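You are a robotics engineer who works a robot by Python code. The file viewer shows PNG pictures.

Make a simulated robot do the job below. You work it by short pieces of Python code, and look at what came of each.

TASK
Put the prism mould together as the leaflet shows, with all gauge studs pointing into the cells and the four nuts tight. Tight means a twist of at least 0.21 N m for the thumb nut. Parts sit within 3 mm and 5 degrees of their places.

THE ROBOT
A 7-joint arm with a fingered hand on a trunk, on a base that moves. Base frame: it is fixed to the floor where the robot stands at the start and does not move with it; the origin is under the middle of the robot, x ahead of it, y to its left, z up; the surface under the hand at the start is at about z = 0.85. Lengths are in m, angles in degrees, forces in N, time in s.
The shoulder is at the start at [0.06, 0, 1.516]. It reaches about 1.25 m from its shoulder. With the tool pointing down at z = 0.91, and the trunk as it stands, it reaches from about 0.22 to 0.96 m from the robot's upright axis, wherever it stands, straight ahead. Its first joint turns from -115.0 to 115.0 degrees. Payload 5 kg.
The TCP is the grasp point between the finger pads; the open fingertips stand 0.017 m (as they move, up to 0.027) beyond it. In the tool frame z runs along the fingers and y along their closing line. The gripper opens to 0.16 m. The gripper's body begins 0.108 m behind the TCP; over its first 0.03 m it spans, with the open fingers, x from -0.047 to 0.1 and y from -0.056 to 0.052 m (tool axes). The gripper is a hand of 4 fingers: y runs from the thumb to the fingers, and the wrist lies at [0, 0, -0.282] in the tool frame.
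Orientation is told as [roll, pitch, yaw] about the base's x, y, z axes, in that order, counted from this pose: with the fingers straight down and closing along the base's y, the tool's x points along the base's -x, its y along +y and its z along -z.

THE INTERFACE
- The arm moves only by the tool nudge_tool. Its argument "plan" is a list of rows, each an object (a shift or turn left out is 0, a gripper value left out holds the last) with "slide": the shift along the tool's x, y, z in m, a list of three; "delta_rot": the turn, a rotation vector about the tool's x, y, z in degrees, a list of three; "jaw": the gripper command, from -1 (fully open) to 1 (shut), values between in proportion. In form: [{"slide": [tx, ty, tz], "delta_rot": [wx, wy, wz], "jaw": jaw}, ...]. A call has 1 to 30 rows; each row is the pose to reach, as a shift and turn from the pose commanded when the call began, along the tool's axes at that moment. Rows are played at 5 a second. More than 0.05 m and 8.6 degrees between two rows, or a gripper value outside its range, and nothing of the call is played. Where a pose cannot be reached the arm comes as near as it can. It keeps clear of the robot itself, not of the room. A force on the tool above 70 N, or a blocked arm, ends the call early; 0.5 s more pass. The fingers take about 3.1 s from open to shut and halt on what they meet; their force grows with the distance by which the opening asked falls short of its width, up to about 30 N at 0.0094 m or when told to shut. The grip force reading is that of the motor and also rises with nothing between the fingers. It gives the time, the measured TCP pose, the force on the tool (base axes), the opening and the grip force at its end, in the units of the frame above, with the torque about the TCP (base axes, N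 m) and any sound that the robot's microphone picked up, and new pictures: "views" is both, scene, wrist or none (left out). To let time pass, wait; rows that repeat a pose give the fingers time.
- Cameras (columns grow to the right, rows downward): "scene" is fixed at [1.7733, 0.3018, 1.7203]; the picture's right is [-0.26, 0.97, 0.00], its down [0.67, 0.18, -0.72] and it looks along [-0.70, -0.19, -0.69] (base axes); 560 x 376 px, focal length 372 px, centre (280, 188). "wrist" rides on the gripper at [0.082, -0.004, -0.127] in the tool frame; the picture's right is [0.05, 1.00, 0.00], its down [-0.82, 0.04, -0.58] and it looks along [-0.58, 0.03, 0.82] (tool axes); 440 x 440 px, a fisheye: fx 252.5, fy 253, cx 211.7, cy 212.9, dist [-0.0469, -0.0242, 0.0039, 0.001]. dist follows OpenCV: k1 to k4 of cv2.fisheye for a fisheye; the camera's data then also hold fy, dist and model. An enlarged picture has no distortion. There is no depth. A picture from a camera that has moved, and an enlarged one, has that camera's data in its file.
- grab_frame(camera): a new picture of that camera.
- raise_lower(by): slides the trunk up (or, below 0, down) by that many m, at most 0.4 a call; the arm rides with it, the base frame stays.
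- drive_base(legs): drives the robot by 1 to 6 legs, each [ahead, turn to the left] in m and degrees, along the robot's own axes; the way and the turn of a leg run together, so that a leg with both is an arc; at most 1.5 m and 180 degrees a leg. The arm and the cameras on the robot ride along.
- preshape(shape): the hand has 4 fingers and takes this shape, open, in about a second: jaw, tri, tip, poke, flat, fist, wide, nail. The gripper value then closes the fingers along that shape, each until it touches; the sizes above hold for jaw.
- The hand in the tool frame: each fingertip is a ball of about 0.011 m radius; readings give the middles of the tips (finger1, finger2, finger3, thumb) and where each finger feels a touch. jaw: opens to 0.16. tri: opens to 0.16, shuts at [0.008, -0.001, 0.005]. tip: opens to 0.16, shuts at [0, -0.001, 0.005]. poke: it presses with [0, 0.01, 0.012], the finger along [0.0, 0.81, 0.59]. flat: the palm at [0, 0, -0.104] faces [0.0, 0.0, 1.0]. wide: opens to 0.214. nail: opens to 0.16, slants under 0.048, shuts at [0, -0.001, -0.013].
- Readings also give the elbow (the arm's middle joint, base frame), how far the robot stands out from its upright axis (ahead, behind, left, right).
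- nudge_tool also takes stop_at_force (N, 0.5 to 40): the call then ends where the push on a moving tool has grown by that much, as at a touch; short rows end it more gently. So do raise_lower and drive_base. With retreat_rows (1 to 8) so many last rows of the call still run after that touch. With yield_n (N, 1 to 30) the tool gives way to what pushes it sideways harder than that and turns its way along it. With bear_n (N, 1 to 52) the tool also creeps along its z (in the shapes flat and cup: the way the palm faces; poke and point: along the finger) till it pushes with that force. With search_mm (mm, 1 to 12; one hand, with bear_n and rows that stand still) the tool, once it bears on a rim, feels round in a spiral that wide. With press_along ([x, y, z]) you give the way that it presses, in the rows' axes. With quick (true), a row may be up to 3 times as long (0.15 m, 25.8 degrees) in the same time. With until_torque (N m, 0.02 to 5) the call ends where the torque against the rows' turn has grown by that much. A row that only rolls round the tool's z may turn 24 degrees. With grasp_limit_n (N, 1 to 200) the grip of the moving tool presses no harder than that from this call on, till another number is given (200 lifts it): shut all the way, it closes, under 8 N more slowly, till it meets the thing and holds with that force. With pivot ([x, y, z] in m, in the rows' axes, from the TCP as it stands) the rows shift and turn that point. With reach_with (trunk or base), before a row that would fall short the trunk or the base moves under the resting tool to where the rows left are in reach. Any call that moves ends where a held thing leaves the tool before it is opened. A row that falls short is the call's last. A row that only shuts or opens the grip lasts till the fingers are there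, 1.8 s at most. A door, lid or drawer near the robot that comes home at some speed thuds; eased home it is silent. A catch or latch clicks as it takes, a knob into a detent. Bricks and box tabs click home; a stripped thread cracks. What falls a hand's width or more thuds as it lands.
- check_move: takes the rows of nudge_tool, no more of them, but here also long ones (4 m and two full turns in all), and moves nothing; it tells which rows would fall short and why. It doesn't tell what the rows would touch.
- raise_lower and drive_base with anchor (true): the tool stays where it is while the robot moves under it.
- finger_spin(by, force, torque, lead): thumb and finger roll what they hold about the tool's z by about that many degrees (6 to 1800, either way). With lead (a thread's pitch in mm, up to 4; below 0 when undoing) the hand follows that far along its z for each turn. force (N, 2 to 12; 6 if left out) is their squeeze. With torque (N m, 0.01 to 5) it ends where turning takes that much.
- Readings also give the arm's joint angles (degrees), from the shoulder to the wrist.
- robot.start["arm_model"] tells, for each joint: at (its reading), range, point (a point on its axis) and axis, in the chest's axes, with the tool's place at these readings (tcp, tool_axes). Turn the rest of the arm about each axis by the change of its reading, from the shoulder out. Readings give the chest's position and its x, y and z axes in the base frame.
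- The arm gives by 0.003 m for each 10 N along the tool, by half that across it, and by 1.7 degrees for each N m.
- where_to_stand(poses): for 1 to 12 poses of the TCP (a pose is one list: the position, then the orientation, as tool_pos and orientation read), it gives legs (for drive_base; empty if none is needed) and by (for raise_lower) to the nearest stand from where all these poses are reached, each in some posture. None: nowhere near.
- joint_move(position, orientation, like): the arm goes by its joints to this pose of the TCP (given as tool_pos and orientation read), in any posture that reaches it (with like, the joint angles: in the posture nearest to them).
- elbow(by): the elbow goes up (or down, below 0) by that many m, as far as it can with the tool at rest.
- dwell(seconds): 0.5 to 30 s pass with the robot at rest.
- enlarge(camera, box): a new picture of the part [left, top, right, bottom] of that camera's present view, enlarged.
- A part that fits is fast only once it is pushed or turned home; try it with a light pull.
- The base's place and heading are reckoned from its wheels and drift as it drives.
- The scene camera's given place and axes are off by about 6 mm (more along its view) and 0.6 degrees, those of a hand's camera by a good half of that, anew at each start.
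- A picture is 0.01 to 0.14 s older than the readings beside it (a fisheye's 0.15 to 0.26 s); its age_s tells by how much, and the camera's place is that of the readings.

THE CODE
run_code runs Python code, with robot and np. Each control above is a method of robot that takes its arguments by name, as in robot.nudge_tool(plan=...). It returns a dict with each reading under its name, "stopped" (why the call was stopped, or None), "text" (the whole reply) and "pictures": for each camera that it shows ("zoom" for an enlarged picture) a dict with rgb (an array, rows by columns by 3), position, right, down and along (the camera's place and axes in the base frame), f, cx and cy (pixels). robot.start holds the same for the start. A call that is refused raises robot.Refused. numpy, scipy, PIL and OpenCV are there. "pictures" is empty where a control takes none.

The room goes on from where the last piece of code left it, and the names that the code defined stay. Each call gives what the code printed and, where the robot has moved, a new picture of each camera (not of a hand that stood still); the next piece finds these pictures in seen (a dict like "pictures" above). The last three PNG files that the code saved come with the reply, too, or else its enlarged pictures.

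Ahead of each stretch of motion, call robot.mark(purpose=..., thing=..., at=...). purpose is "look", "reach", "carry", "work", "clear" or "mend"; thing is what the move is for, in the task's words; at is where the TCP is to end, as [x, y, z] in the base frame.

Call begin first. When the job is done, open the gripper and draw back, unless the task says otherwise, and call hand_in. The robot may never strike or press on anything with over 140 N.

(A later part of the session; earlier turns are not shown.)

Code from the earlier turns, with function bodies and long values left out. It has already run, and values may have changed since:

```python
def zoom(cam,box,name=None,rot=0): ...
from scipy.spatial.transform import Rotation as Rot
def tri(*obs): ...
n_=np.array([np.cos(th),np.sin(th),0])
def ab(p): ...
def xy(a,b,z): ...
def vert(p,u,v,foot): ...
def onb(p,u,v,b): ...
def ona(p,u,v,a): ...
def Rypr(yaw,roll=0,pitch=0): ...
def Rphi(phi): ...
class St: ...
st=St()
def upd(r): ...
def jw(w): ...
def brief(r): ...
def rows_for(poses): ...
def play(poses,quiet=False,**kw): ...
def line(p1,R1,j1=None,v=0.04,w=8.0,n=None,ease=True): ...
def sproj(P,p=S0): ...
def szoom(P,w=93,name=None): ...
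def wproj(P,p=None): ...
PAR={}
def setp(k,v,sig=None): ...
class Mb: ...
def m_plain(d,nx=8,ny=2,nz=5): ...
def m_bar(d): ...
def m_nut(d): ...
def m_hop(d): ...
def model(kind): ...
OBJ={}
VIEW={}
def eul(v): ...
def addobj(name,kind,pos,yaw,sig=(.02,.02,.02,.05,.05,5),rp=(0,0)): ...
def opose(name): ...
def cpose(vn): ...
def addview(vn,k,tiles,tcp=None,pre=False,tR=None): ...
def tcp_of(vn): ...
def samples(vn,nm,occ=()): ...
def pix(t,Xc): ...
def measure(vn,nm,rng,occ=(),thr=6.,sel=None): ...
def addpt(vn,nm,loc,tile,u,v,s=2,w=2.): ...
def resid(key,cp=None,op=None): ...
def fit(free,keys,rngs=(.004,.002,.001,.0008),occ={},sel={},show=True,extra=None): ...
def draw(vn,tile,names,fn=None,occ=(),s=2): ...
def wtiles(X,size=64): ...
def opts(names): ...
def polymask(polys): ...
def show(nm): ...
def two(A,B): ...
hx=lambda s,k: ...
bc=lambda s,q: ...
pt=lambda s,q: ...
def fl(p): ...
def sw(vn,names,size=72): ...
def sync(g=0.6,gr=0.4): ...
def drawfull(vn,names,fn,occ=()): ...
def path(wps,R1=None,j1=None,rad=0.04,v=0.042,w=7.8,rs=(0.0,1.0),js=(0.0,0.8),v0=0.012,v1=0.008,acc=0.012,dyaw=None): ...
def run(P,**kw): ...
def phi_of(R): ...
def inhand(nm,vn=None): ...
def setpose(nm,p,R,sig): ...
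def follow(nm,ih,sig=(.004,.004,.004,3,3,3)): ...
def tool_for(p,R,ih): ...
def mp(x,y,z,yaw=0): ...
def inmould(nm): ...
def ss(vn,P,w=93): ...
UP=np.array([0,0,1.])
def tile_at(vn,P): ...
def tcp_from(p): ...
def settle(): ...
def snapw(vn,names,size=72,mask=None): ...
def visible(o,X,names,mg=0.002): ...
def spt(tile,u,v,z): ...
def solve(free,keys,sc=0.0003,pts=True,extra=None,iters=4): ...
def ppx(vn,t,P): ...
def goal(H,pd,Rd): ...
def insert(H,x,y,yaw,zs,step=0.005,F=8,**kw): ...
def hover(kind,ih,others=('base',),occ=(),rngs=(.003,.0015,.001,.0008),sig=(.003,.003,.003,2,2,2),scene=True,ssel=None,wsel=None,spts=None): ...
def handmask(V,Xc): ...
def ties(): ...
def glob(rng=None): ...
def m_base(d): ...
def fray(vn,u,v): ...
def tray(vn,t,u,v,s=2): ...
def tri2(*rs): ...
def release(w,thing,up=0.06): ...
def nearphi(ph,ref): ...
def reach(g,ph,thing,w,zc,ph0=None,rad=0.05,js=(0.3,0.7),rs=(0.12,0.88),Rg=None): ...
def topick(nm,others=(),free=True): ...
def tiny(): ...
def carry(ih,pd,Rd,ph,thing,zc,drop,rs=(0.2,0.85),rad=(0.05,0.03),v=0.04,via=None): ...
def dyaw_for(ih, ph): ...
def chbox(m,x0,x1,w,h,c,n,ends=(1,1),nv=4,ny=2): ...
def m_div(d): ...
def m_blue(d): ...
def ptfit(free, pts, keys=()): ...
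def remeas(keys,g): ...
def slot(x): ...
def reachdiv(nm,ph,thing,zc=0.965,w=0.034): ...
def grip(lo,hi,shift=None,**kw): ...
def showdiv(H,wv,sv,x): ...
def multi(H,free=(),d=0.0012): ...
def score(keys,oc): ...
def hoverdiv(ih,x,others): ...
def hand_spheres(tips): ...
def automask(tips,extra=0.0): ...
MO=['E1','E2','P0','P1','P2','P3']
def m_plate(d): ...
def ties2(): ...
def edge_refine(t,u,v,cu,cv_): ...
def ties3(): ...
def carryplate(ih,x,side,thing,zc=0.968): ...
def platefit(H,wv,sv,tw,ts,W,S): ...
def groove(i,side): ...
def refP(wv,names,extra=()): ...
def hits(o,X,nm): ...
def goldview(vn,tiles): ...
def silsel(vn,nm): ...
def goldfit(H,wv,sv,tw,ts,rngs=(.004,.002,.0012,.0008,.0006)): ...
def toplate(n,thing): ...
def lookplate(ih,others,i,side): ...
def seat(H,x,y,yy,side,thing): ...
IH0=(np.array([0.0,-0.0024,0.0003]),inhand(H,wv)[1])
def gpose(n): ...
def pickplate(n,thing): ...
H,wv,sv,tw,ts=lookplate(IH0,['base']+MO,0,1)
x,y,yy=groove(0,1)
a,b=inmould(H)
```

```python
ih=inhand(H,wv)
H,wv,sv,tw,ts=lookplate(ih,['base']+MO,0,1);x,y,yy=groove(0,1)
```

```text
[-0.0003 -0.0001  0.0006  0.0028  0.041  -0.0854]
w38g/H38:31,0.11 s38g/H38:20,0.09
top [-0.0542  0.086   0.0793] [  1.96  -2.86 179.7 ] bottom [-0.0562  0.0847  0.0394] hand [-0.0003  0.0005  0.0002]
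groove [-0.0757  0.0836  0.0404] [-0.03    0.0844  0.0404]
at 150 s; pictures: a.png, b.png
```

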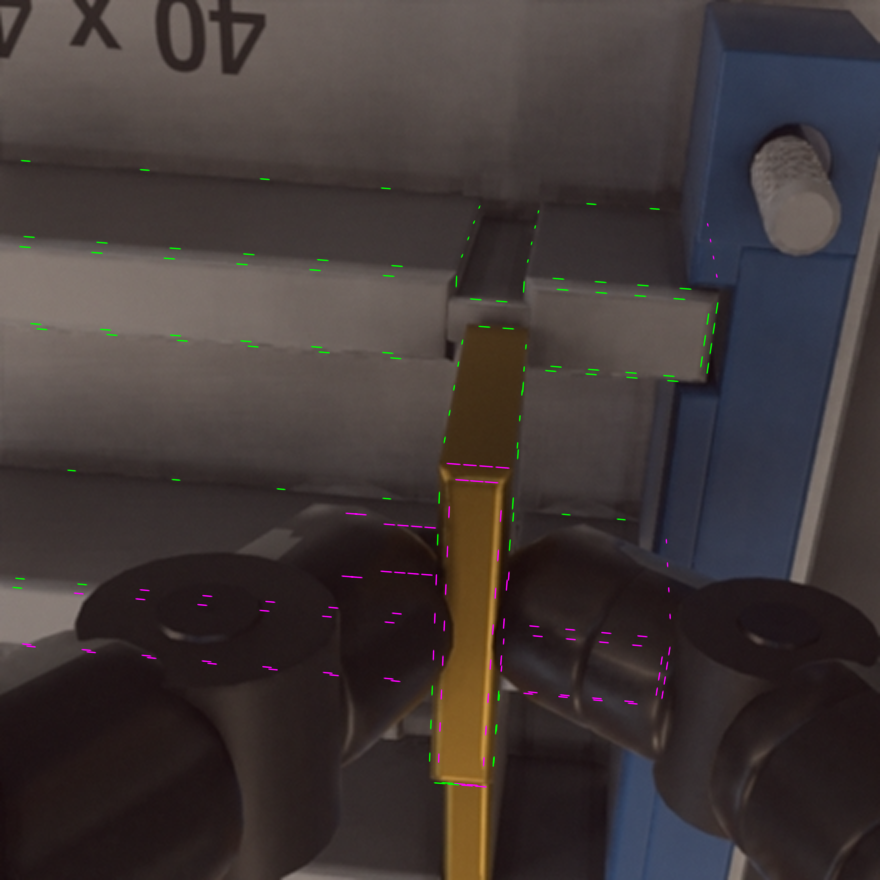

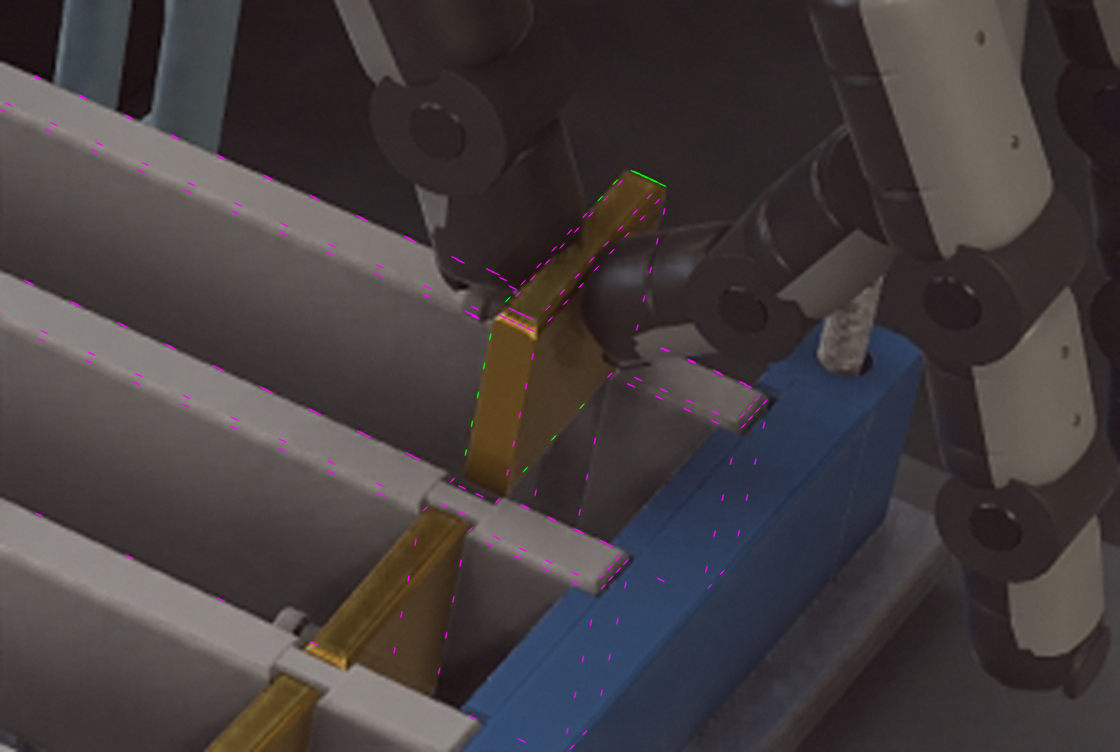

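```python
platefit(H,wv,sv,tw,ts,dict(nl=(440,467),nr=(511,472),fl=(437,779),fr=(486,782),bl=(467,325),br=(528,329)),dict(Fl=(495,319),Fr=(537,338),nr=(666,188)))
for k in ('w37',wv): print(k,ab(tcp_of(k)[0]),ab(VIEW[k]['tcp']))
print(ab(st.cp));draw(wv,tw,[H,'P0'],'a.png');
```

```text
pt res mm [0.27 0.17 0.41 0.36 0.17 0.16 0.15 0.04 0.12]
top [-0.0537  0.086   0.0789] [   1.21   -3.83 -179.63] bottom [-0.0564  0.0851  0.039 ] hand [-0.0008  0.0005  0.0007]
w37 [0.5822 0.5962 0.9509] [0.5823 0.5961 0.9494]
w38 [0.5785 0.5963 0.9442] [0.5787 0.5965 0.9435]
[0.5787 0.5954 0.9437]
at 150 s; pictures: a.png
```

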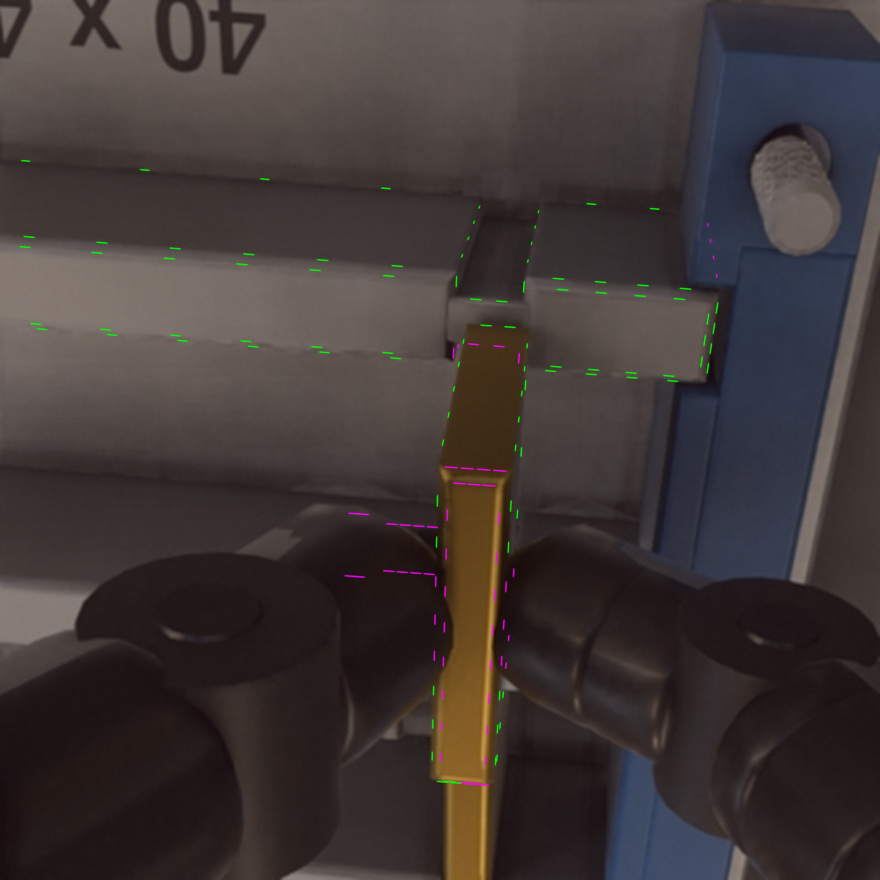

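```python
robot.mark(purpose='mend',thing='third stud plate',at=fl(st.p-UP*0.024))
PAR[H][3]+=0.3;ih=inhand(H,wv);st.cp=st.p.copy();st.cR=st.R.copy()
p1,R1=goal(H,*mp(x,y,0.0825,180+yy))
r=play([(st.cp+UP*0.003,st.cR,None),((st.cp+UP*0.004+p1)/2,R1,None),(p1,R1,None)]);settle();sync(0.5,0.3)
H,wv,sv,tw,ts=lookplate(ih,['base']+MO,0,1);x,y,yy=groove(0,1)
```

```text
t=150.7 ab [0.5801 0.5944 0.947 ] rp [-3.8, -3.6] phi 0.5 F [0.3, -0.4, -1.0] M [-0.01, 0.01, 0.04] open 0.004 gf 12.1 q [18.3, 78.8, 32.5, 121.8, 65.0, -41.3, -121.8]  
    touch: [-, [0.0004, 0.0037, 0.0078], -, [0.0, -0.0066, 0.0054]]
    joints allow a turn about the tool's z of: [160.0, -240.0]
[ 0.0008 -0.0006  0.0004  0.0866 -0.0863  0.044 ]
w39g/H39:32,0.14 s39g/H39:22,0.21
top [-0.0522  0.0837  0.0824] [   0.73   -1.04 -179.58] bottom [-0.053   0.0832  0.0424] hand [-0.0017  0.0005  0.001 ]
groove [-0.0758  0.0837  0.0405] [-0.0298  0.0844  0.0404]
at 151 s; pictures: scene, wrist, a.png, b.png
```

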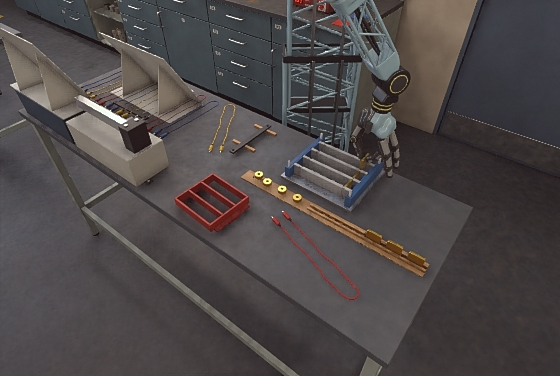

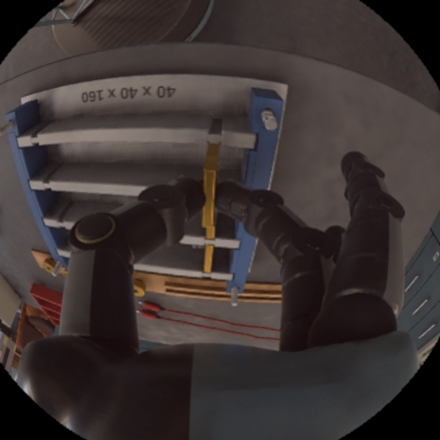

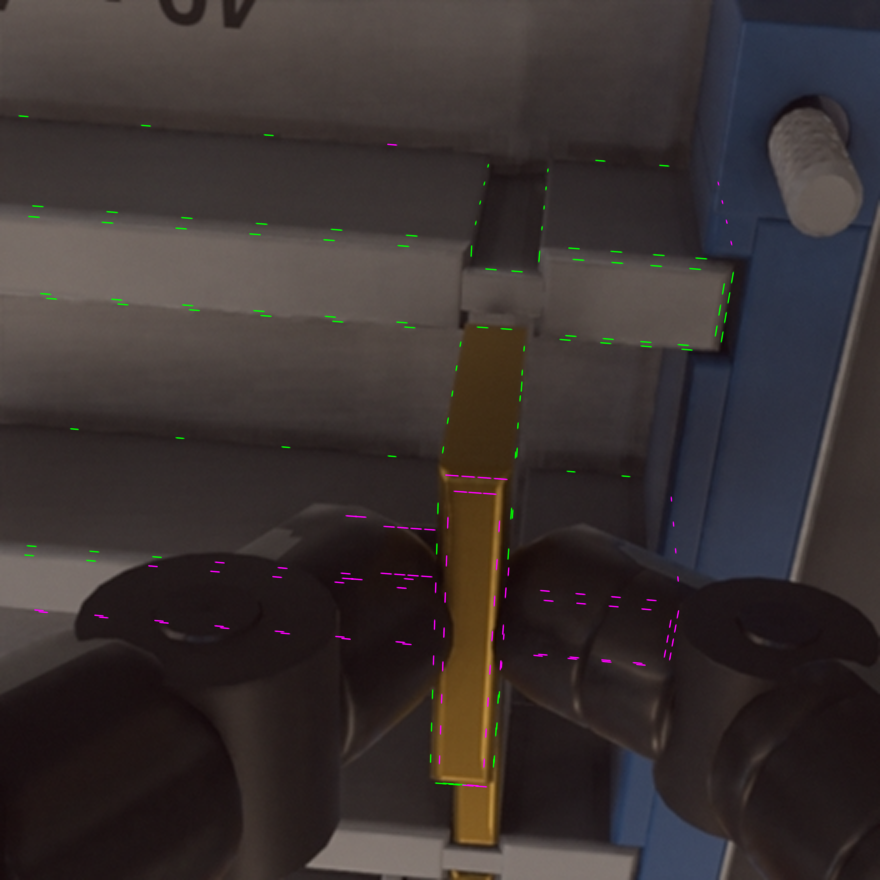

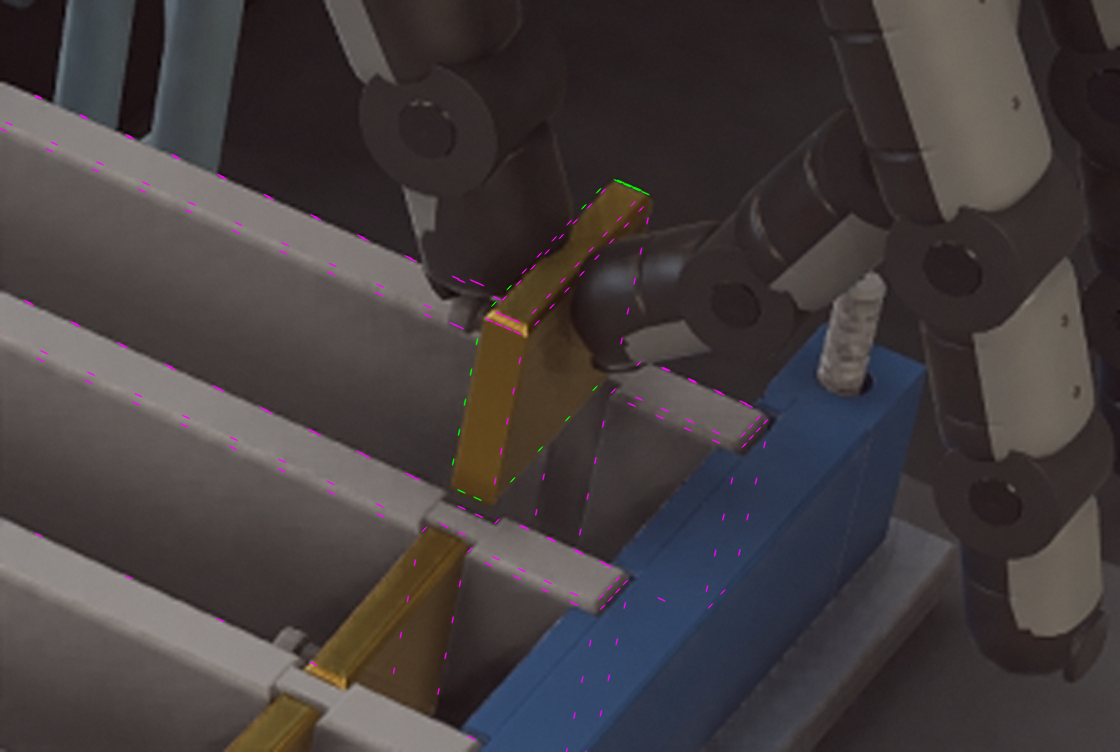

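```python
tp_,tR_=tcp_of(wv);setpose(H,tp_+tR_@ih[0],tR_@ih[1],(.003,)*3+(3,)*3);print(inmould(H))
robot.mark(purpose='carry',thing='third stud plate',at=fl(st.p-UP*0.027))
def seat2(H,dx,dy,thing,ztop=0.0555,F=4):
    z0=inmould(H)[0][2];pb,Rb=opose('base');q=st.cp+Rb@np.array([dx,dy,0])
    zz=[z0-0.0005,z0-0.002]+list(np.linspace(z0-0.002,ztop,8)[1:])
    zs=st.p[2];r=play([(q+UP*(z-z0),st.cR,None) for z in zz],stop_at_force=F);settle();print('top at',z0+st.p[2]-zs)
    zoom('wrist',[150,95,260,245],'b.png')
    if r['stopped']: return False
    r=release(0.017,thing);brief(r);zoom('wrist',[150,95,260,245],'b.png');return True
ok=seat2(H,0.0003,0.0005,'third stud plate')
```

```text
(array([-0.0532,  0.0837,  0.0827]), array([   0.1691,   -0.0361, -179.074 ]))
t=153.0 ab [0.5805 0.5946 0.9204] rp [-3.5, -4.0] phi 0.5 F [-1.2, -0.1, -0.9] M [-0.02, 0.0, -0.02] open 0.004 gf 12.4 q [17.6, 81.5, 31.2, 119.6, 62.4, -41.1, -120.3]  
    touch: [-, [-0.0003, 0.0036, 0.0072], -, [0.0006, -0.0075, 0.0053]]
    joints allow a turn about the tool's z of: [140.0, -240.0]
top at 0.05684390359672142
t=154.5 ab [0.5806 0.5948 0.9202] rp [-3.5, -4.0] phi 0.5 F [0.0, 0.2, -0.1] M [-0.01, 0.0, -0.03] open 0.0174 gf 0.0 q [18.1, 81.5, 31.7, 119.8, 62.4, -41.7, -120.6]  
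    mean force: [-0.49, 0.2, -0.38]
    joints allow a turn about the tool's z of: [140.0, -240.0]
at 155 s; pictures: scene, wrist, b.png
```

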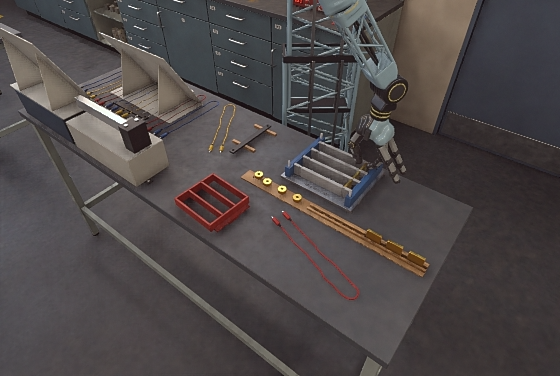

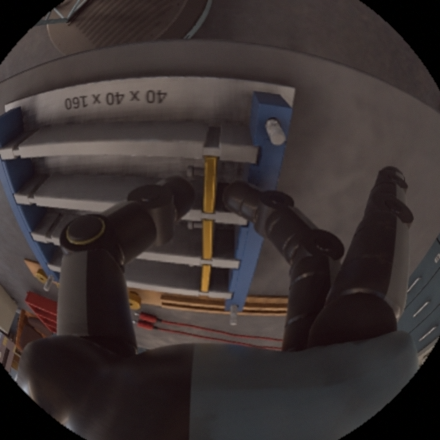

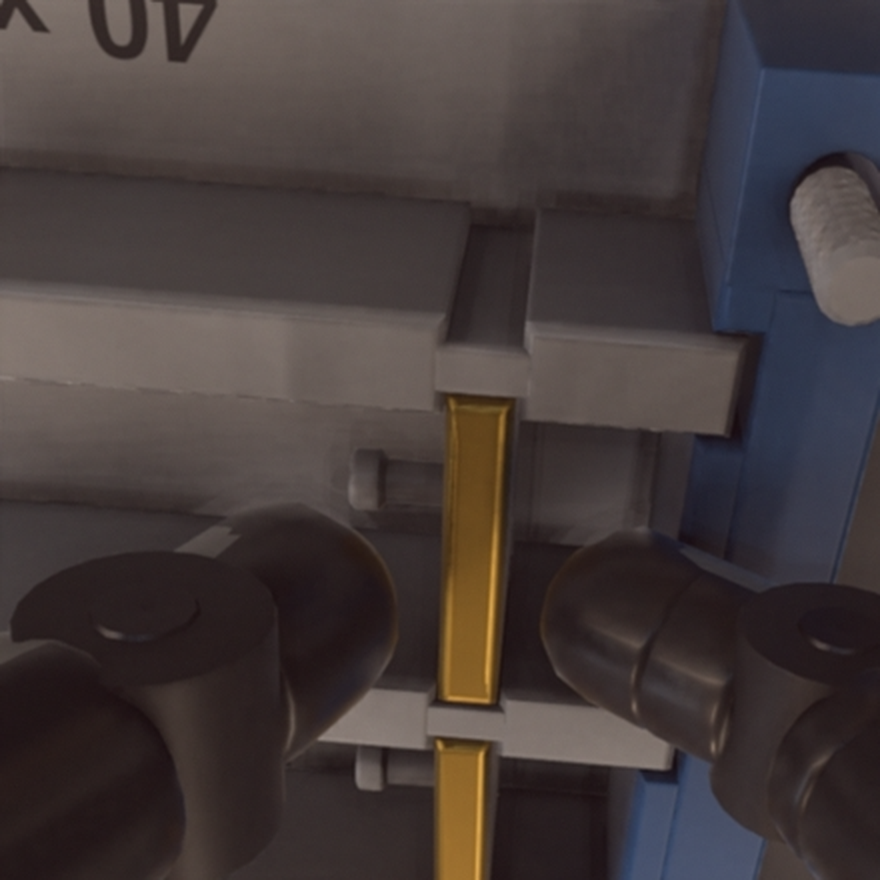

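```python
IH0=(np.array([0.0,-0.0015,0.0002]),IH0[1])
pickplate('g3','fourth stud plate')
r=carryplate(IH0,0.0513,-1,'fourth stud plate')
H,wv,sv,tw,ts=lookplate(IH0,['base']+MO,2,-1);x,y,yy=groove(2,-1)
```

```text
t=158.4 ab [0.8178 0.7573 0.8973] rp [0.2, 0.0] phi -90.0 F [0.3, -0.4, -0.6] M [-0.01, 0.02, 0.0] open 0.0247 gf 0.1 q [21.2, 90.6, 42.0, 77.6, 102.3, -43.4, -89.5]  
    joints allow a turn about the tool's z of: [290.0, -80.0]
[ 0.001  -0.003   0.0018] [[0.0301, 0.1256, -0.0151], [-0.0005, 0.023, 0.0062], [-0.0305, 0.1244, -0.0148], [-0.0001, -0.0246, 0.0044]]
plate in hand [ 0.0007 -0.0034  0.0016]
grip 0.0038 11.9 [[0.0301, 0.1089, -0.0032], [0.0002, 0.009, 0.0056], [-0.0306, 0.1084, -0.0036], [0.0003, -0.0169, 0.0049]] [-3.5, 0.2, 0.0]
['touch: [-, [-0.0005, 0.0024, 0.0059], -, [0.0007, -0.0171, 0.0161]]']
t=164.4 ab [0.6834 0.4249 0.949 ] rp [-3.4, 0.1] phi 179.7 F [0.1, -0.6, -1.0] M [-0.02, 0.0, -0.01] open 0.0036 gf 12.1 q [52.2, 79.5, 31.9, 125.7, 53.4, -35.6, 36.3]  
    touch: [-, [-0.0004, 0.0022, 0.0061], -, [-0.0006, -0.0099, 0.0078]]
    joints allow a turn about the tool's z of: [150.0, -360.0]
[[0.0296, 0.0953, 0.0038], [-0.0001, 0.0097, 0.0058], [-0.0301, 0.0968, 0.0036], [0.0005, -0.0162, 0.0042]]
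[-0.      0.0011  0.0006 -0.0962  0.0355 -0.0239]
w41g/H41:24,0.10 s41g/H41:9,0.13
top [ 0.0503 -0.0833  0.0854] [-0.92  0.04 -1.33] bottom [ 0.0503 -0.0839  0.0454] hand [ 0.0005 -0.0014  0.0006]
groove [ 0.0285 -0.0832  0.0405] [ 0.0748 -0.0841  0.0407]
at 164 s; pictures: scene, wrist, c.png, a.png, b.png
```

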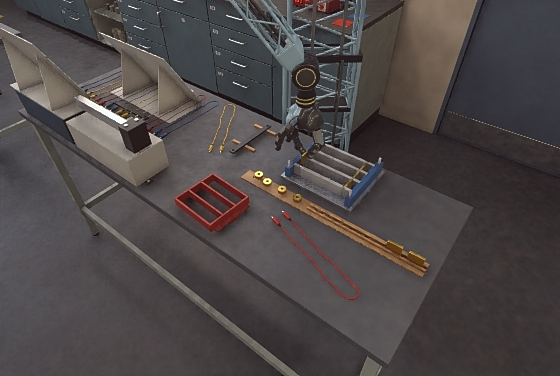

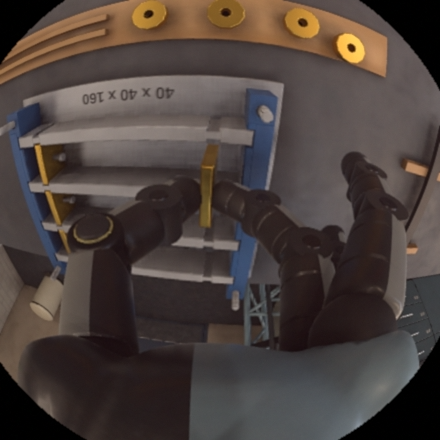

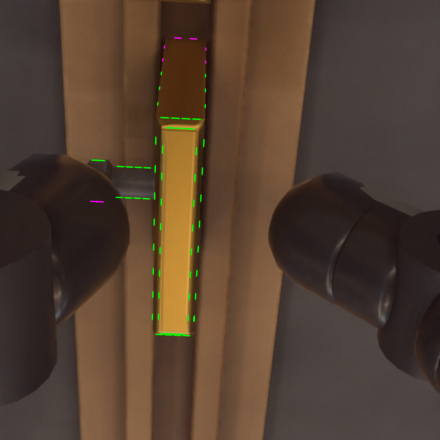

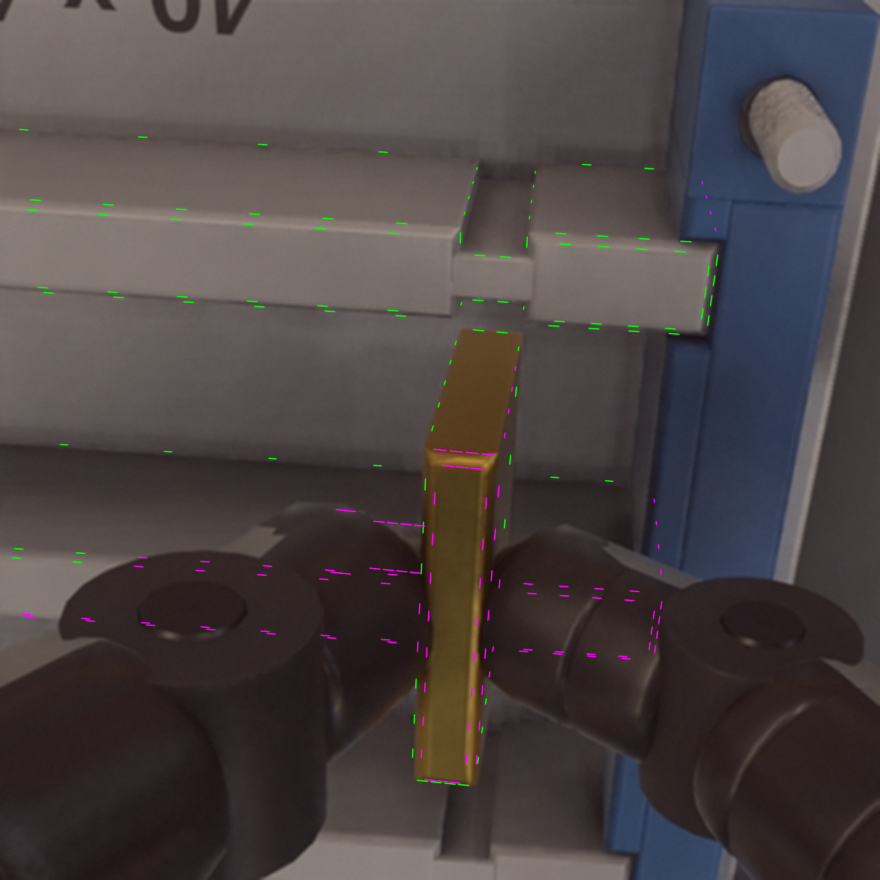

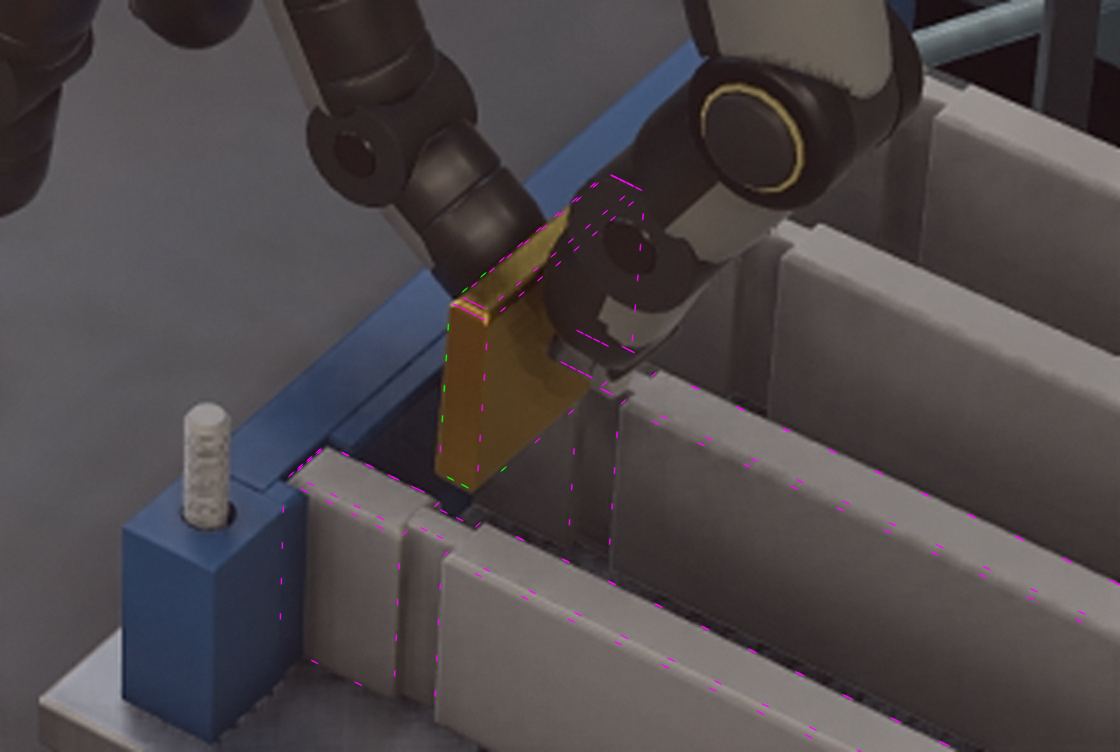

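```python
def seat(H,x,y,yy,side,thing):
    z0=inmould(H)[0][2]
    r=insert(H,x,y,(180 if side>0 else 0)+yy,[max(z0-0.0015,0.083),0.0825,0.081,0.0562],step=0.004,F=4)
    tw=zoom('wrist',[150,95,260,245],'b.png')
    if r['stopped']: return False
    r=release(0.017,thing);brief(r)
    tw=zoom('wrist',[150,95,260,245],'b.png');return True
PAR[H][3]+=0.4
ok=seat(H,x-0.0002,y,yy,-1,'fourth stud plate')
```

```text
t=166.8 ab [0.6868 0.425  0.9195] rp [-4.3, 0.2] phi 179.7 F [0.0, 0.2, -1.1] M [-0.01, -0.04, 0.03] open 0.0029 gf 12.2 q [52.6, 83.0, 31.0, 123.1, 50.0, -35.6, 37.0]  
    touch: [-, [0.0006, 0.0034, 0.0066], -, [0.0006, -0.0066, 0.006]]
    joints allow a turn about the tool's z of: [130.0, -360.0]
part top now at 0.05569034886479374
t=168.2 ab [0.6869 0.4249 0.9197] rp [-4.4, 0.5] phi 179.7 F [0.1, 0.8, 0.1] M [-0.02, -0.02, -0.05] open 0.0163 gf 0.0 q [52.6, 83.0, 31.0, 123.2, 50.0, -35.6, 37.1]  
    mean force: [-0.11, 0.17, -0.31]
    touch: [-, [-0.0002, 0.0253, 0.0139], -, -]
    joints allow a turn about the tool's z of: [130.0, -360.0]
at 168 s; pictures: scene, wrist, b.png
```

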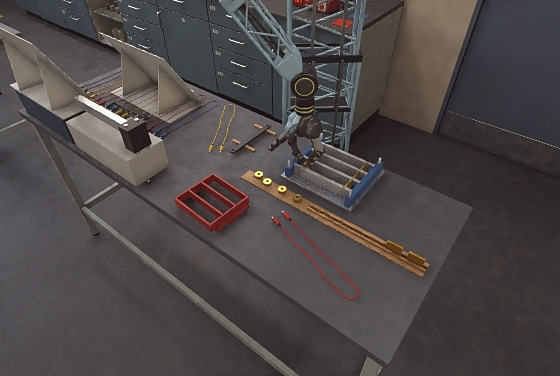

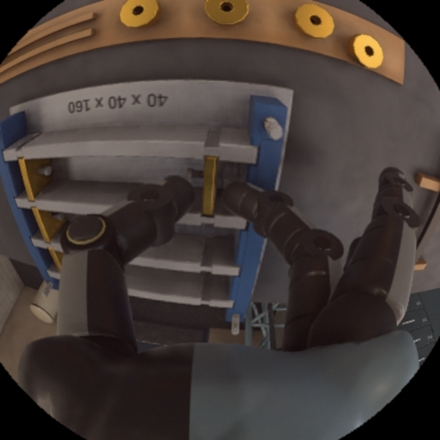

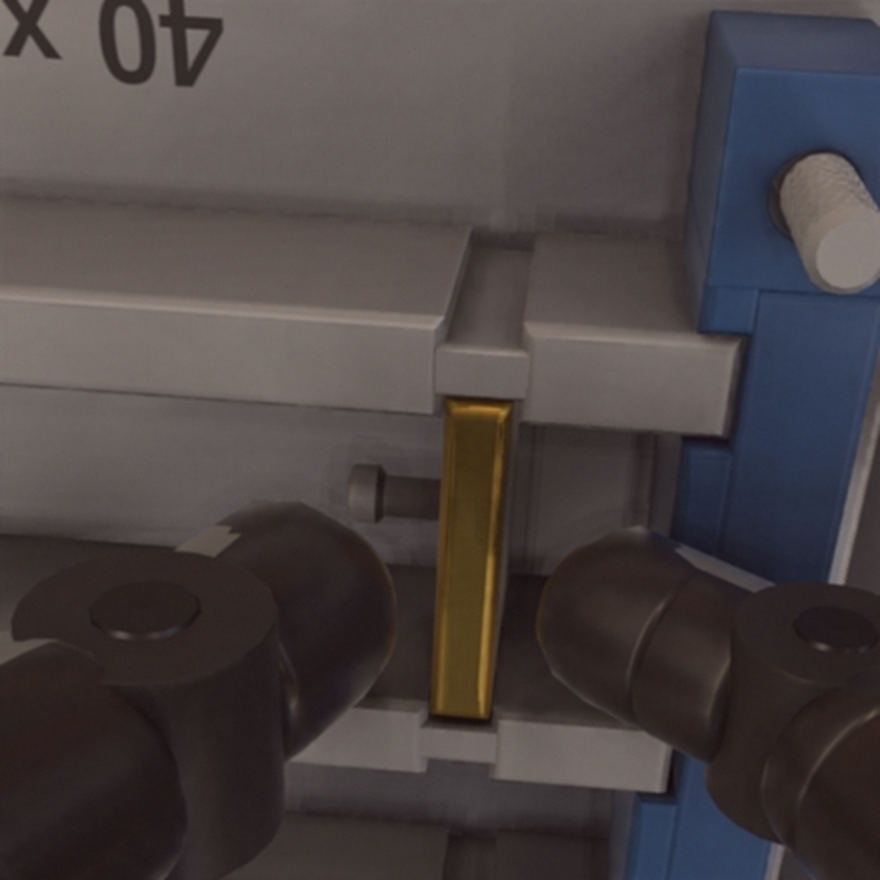

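```python
pickplate('g4','fifth stud plate')
r=carryplate(IH0,-0.0006,-1,'fifth stud plate')
H,wv,sv,tw,ts=lookplate(IH0,['base']+MO,1,-1);x,y,yy=groove(1,-1);print(ab(tcp_of(wv)[0]),ab(st.cp))
```

```text
t=172.2 ab [0.818 0.822 0.896] rp [0.0, -0.1] phi -90.1 F [0.9, 1.7, -0.1] M [-0.02, -0.04, -0.01] open 0.0243 gf 0.1 q [15.1, 94.0, 44.0, 66.8, 107.5, -46.7, -94.4]  
    joints allow a turn about the tool's z of: [290.0, -80.0]
[-0.0004 -0.0033 -0.001 ] [[0.0304, 0.1251, -0.0157], [0.0, 0.0231, 0.006], [-0.03, 0.1218, -0.0122], [0.0004, -0.0254, 0.0038]]
plate in hand [ 0.001  -0.0037  0.0006]
grip 0.0042 12.0 [[0.0304, 0.1092, -0.0026], [-0.0002, 0.009, 0.0046], [-0.0302, 0.1068, -0.0008], [-0.0001, -0.0176, 0.0052]] [-3.7, 1.7, -0.5]
['touch: [-, [-0.0003, 0.0007, 0.0052], -, [-0.0006, -0.0178, 0.0154]]']
t=178.3 ab [0.6325 0.425  0.9488] rp [-3.4, -0.1] phi 179.6 F [-0.5, -0.5, -1.1] M [-0.02, -0.02, 0.04] open 0.0045 gf 11.7 q [50.3, 80.9, 30.4, 130.6, 44.9, -39.1, 47.1]  
    touch: [-, [0.0, 0.0011, 0.0062], -, [-0.0002, -0.0118, 0.0096]]
    joints allow a turn about the tool's z of: [130.0, -360.0]
[[0.0299, 0.0937, 0.004], [-0.0002, 0.009, 0.0046], [-0.0304, 0.0989, 0.0031], [0.0003, -0.017, 0.0042]]
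[-0.0016  0.0009  0.0003 -0.0034  0.0873 -0.0834]
w43g/H43:20,0.05 s43g/H43:12,0.32
top [-0.0007 -0.0821  0.0856] [-1.11  1.04 -0.91] bottom [-0.0014 -0.0829  0.0456] hand [ 0.0007 -0.0023 -0.0005]
groove [-0.0238 -0.0838  0.0407] [ 0.0224 -0.0832  0.0405]
[0.6316 0.4264 0.9495] [0.6329 0.4257 0.9494]
at 178 s; pictures: scene, wrist, c.png, a.png, b.png
```

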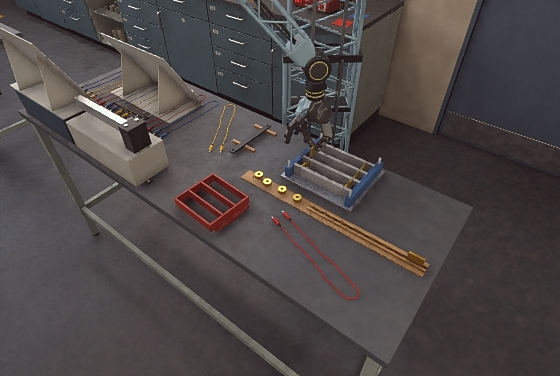

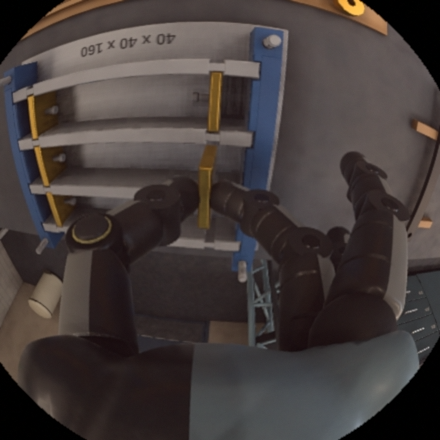

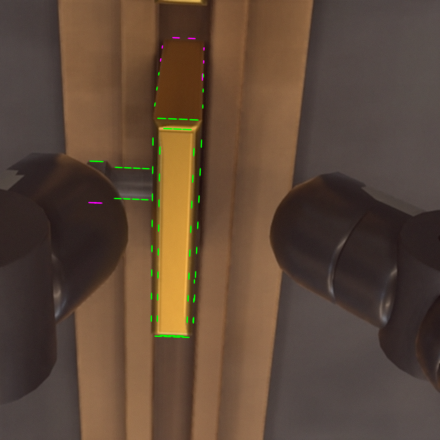

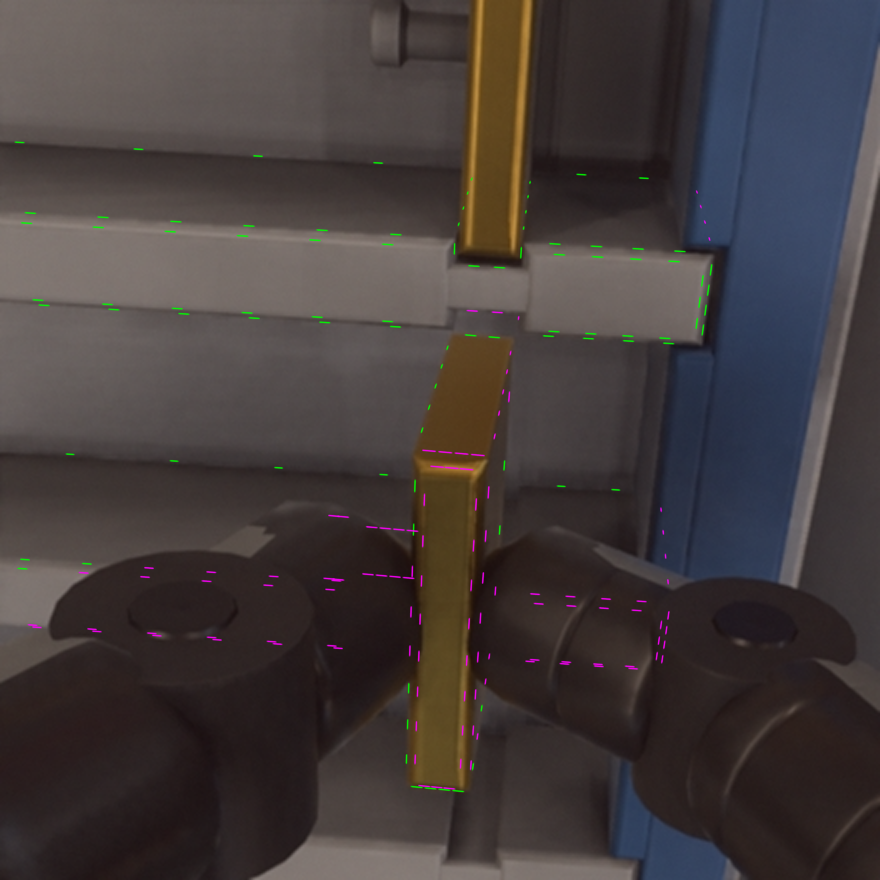

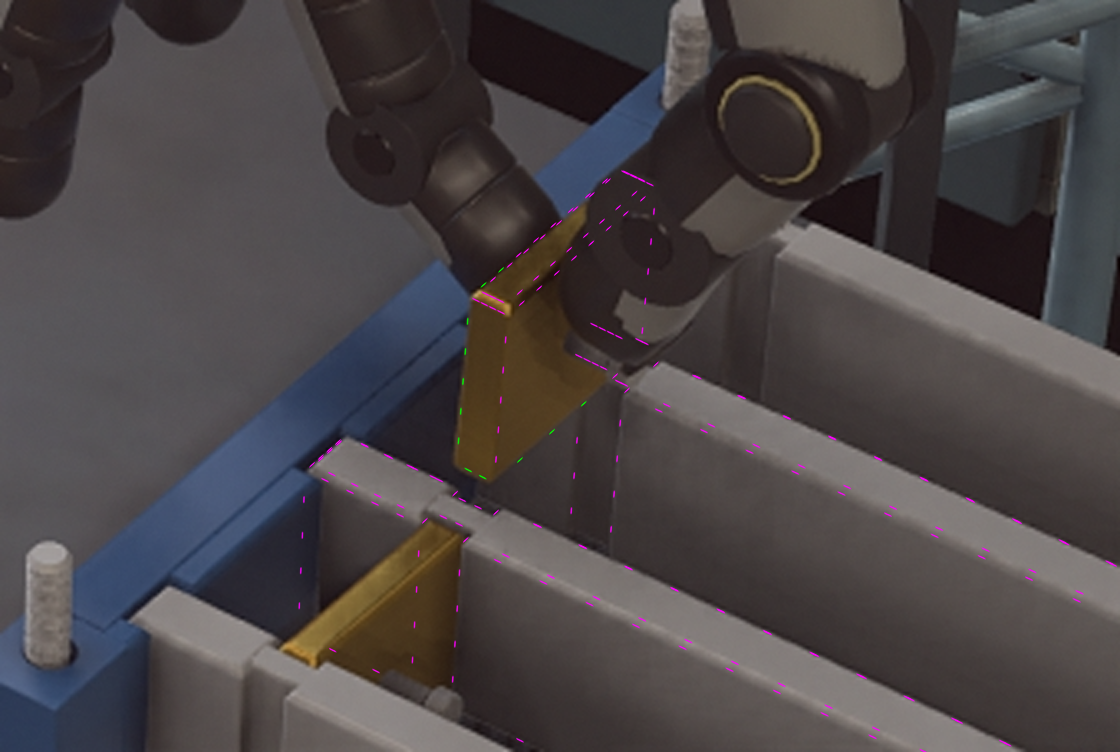

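```python
p,R=opose(H);bt=p+R@[0,0,-.04];PAR[H][4]=0.3;PAR[H][3]=-0.9;PAR[H][:3]=bt-opose(H)[1]@[0,0,-.04]
ok=seat(H,x-0.0006,y,yy*0.5,-1,'fifth stud plate')
```

```text
t=180.7 ab [0.6343 0.4238 0.9197] rp [-4.5, 0.8] phi 180.7 F [0.2, 0.6, -1.7] M [0.0, 0.02, 0.01] open 0.0045 gf 11.9 q [51.0, 84.6, 29.1, 128.2, 40.4, -39.4, 47.0]  
    touch: [-, [-0.0001, 0.0007, 0.0056], -, [-0.0003, -0.0099, 0.0095]]
    joints allow a turn about the tool's z of: [110.0, -360.0]
part top now at 0.055868174065650145
t=182.2 ab [0.6328 0.4236 0.9205] rp [-4.5, 0.8] phi 180.7 F [0.6, 0.6, 0.8] M [-0.03, -0.02, 0.01] open 0.0153 gf 0.0 q [51.0, 84.5, 29.1, 128.3, 40.4, -39.5, 47.1]  
    mean force: [0.03, 0.21, -0.29]
    touch: [-, [-0.0001, 0.0241, 0.0153], -, -]
    joints allow a turn about the tool's z of: [110.0, -360.0]
at 182 s; pictures: scene, wrist, b.png
```

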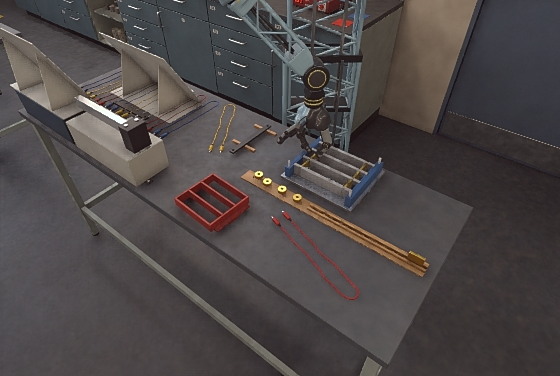

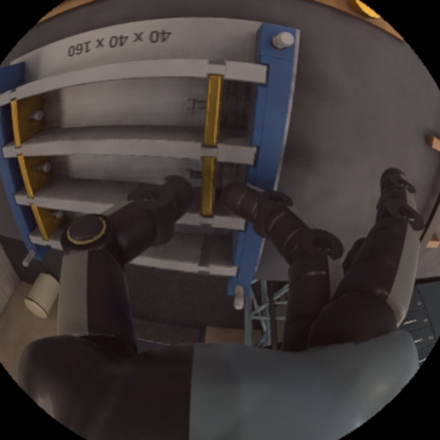

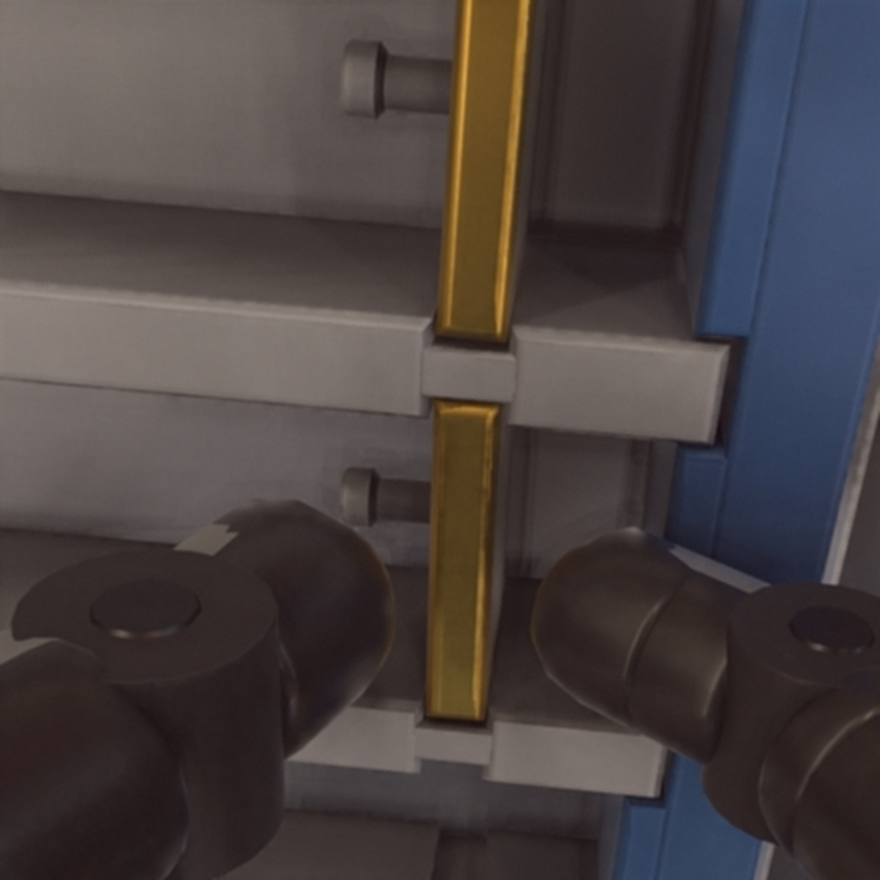

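```python
IH0=(np.array([0.0005,-0.002,0.0]),IH0[1]@eul([0.7,0,0]))
print(Rot.from_matrix(inhand(H,wv)[1].T@IH0[1]).as_rotvec(degrees=True))
IH0=(IH0[0],inhand(H,wv)[1])
pickplate('g5','sixth stud plate')
r=carryplate(IH0,-0.0525,-1,'sixth stud plate')
H,wv,sv,tw,ts=lookplate(IH0,['base']+MO,0,-1);x,y,yy=groove(0,-1);print(ab(tcp_of(wv)[0]),ab(st.cp))
```

```text
[ 1.4691 -0.173   0.828 ]
t=186.5 ab [0.8175 0.8846 0.8971] rp [0.1, 0.0] phi -90.0 F [0.5, -0.5, -0.3] M [-0.01, 0.02, 0.01] open 0.025 gf 0.0 q [7.9, 96.2, 44.1, 55.5, 114.3, -49.4, -99.7]  
    joints allow a turn about the tool's z of: [290.0, -70.0]
[ 0.0001 -0.0031  0.0008] [[0.0305, 0.1231, -0.015], [-0.0003, 0.0224, 0.0062], [-0.03, 0.1254, -0.0143], [0.0004, -0.0263, 0.004]]
plate in hand [-0.     -0.0034  0.0012]
grip 0.0055 12.1 [[0.0301, 0.1122, -0.0049], [-0.0004, 0.0081, 0.0049], [-0.0295, 0.1121, -0.0051], [0.0003, -0.0183, 0.0047]] [-2.3, 0.6, -0.8]
['touch: [-, [0.0002, 0.0003, 0.0057], -, [0.0, -0.0189, 0.0145]]']
t=192.8 ab [0.58   0.4238 0.9485] rp [-4.6, 0.4] phi 180.5 F [0.0, 0.4, -1.0] M [-0.01, -0.02, 0.0] open 0.0045 gf 11.6 q [47.3, 82.5, 27.6, 135.6, 34.8, -42.8, 58.2]  
    touch: [-, [-0.0001, 0.0013, 0.0067], -, [0.0004, -0.0097, 0.0063]]
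    joints allow a turn about the tool's z of: [120.0, -340.0]
[[0.0294, 0.0947, 0.0049], [0.0003, 0.0093, 0.0059], [-0.0298, 0.0951, 0.0046], [0.0002, -0.0172, 0.004]]
[ 0.0001  0.0001  0.0014 -0.1006 -0.0274 -0.0093]
w45g/H45:22,0.04 s45g/H45:15,0.21
top [-0.0527 -0.083   0.0842] [0.14 0.6  0.17] bottom [-0.0531 -0.0829  0.0442] hand [ 0.0011 -0.0025  0.0004]
groove [-0.0749 -0.0844  0.0405] [-0.0296 -0.0839  0.0407]
[0.5793 0.4253 0.9489] [0.5797 0.4249 0.9485]
at 193 s; pictures: scene, wrist, c.png, a.png, b.png
```

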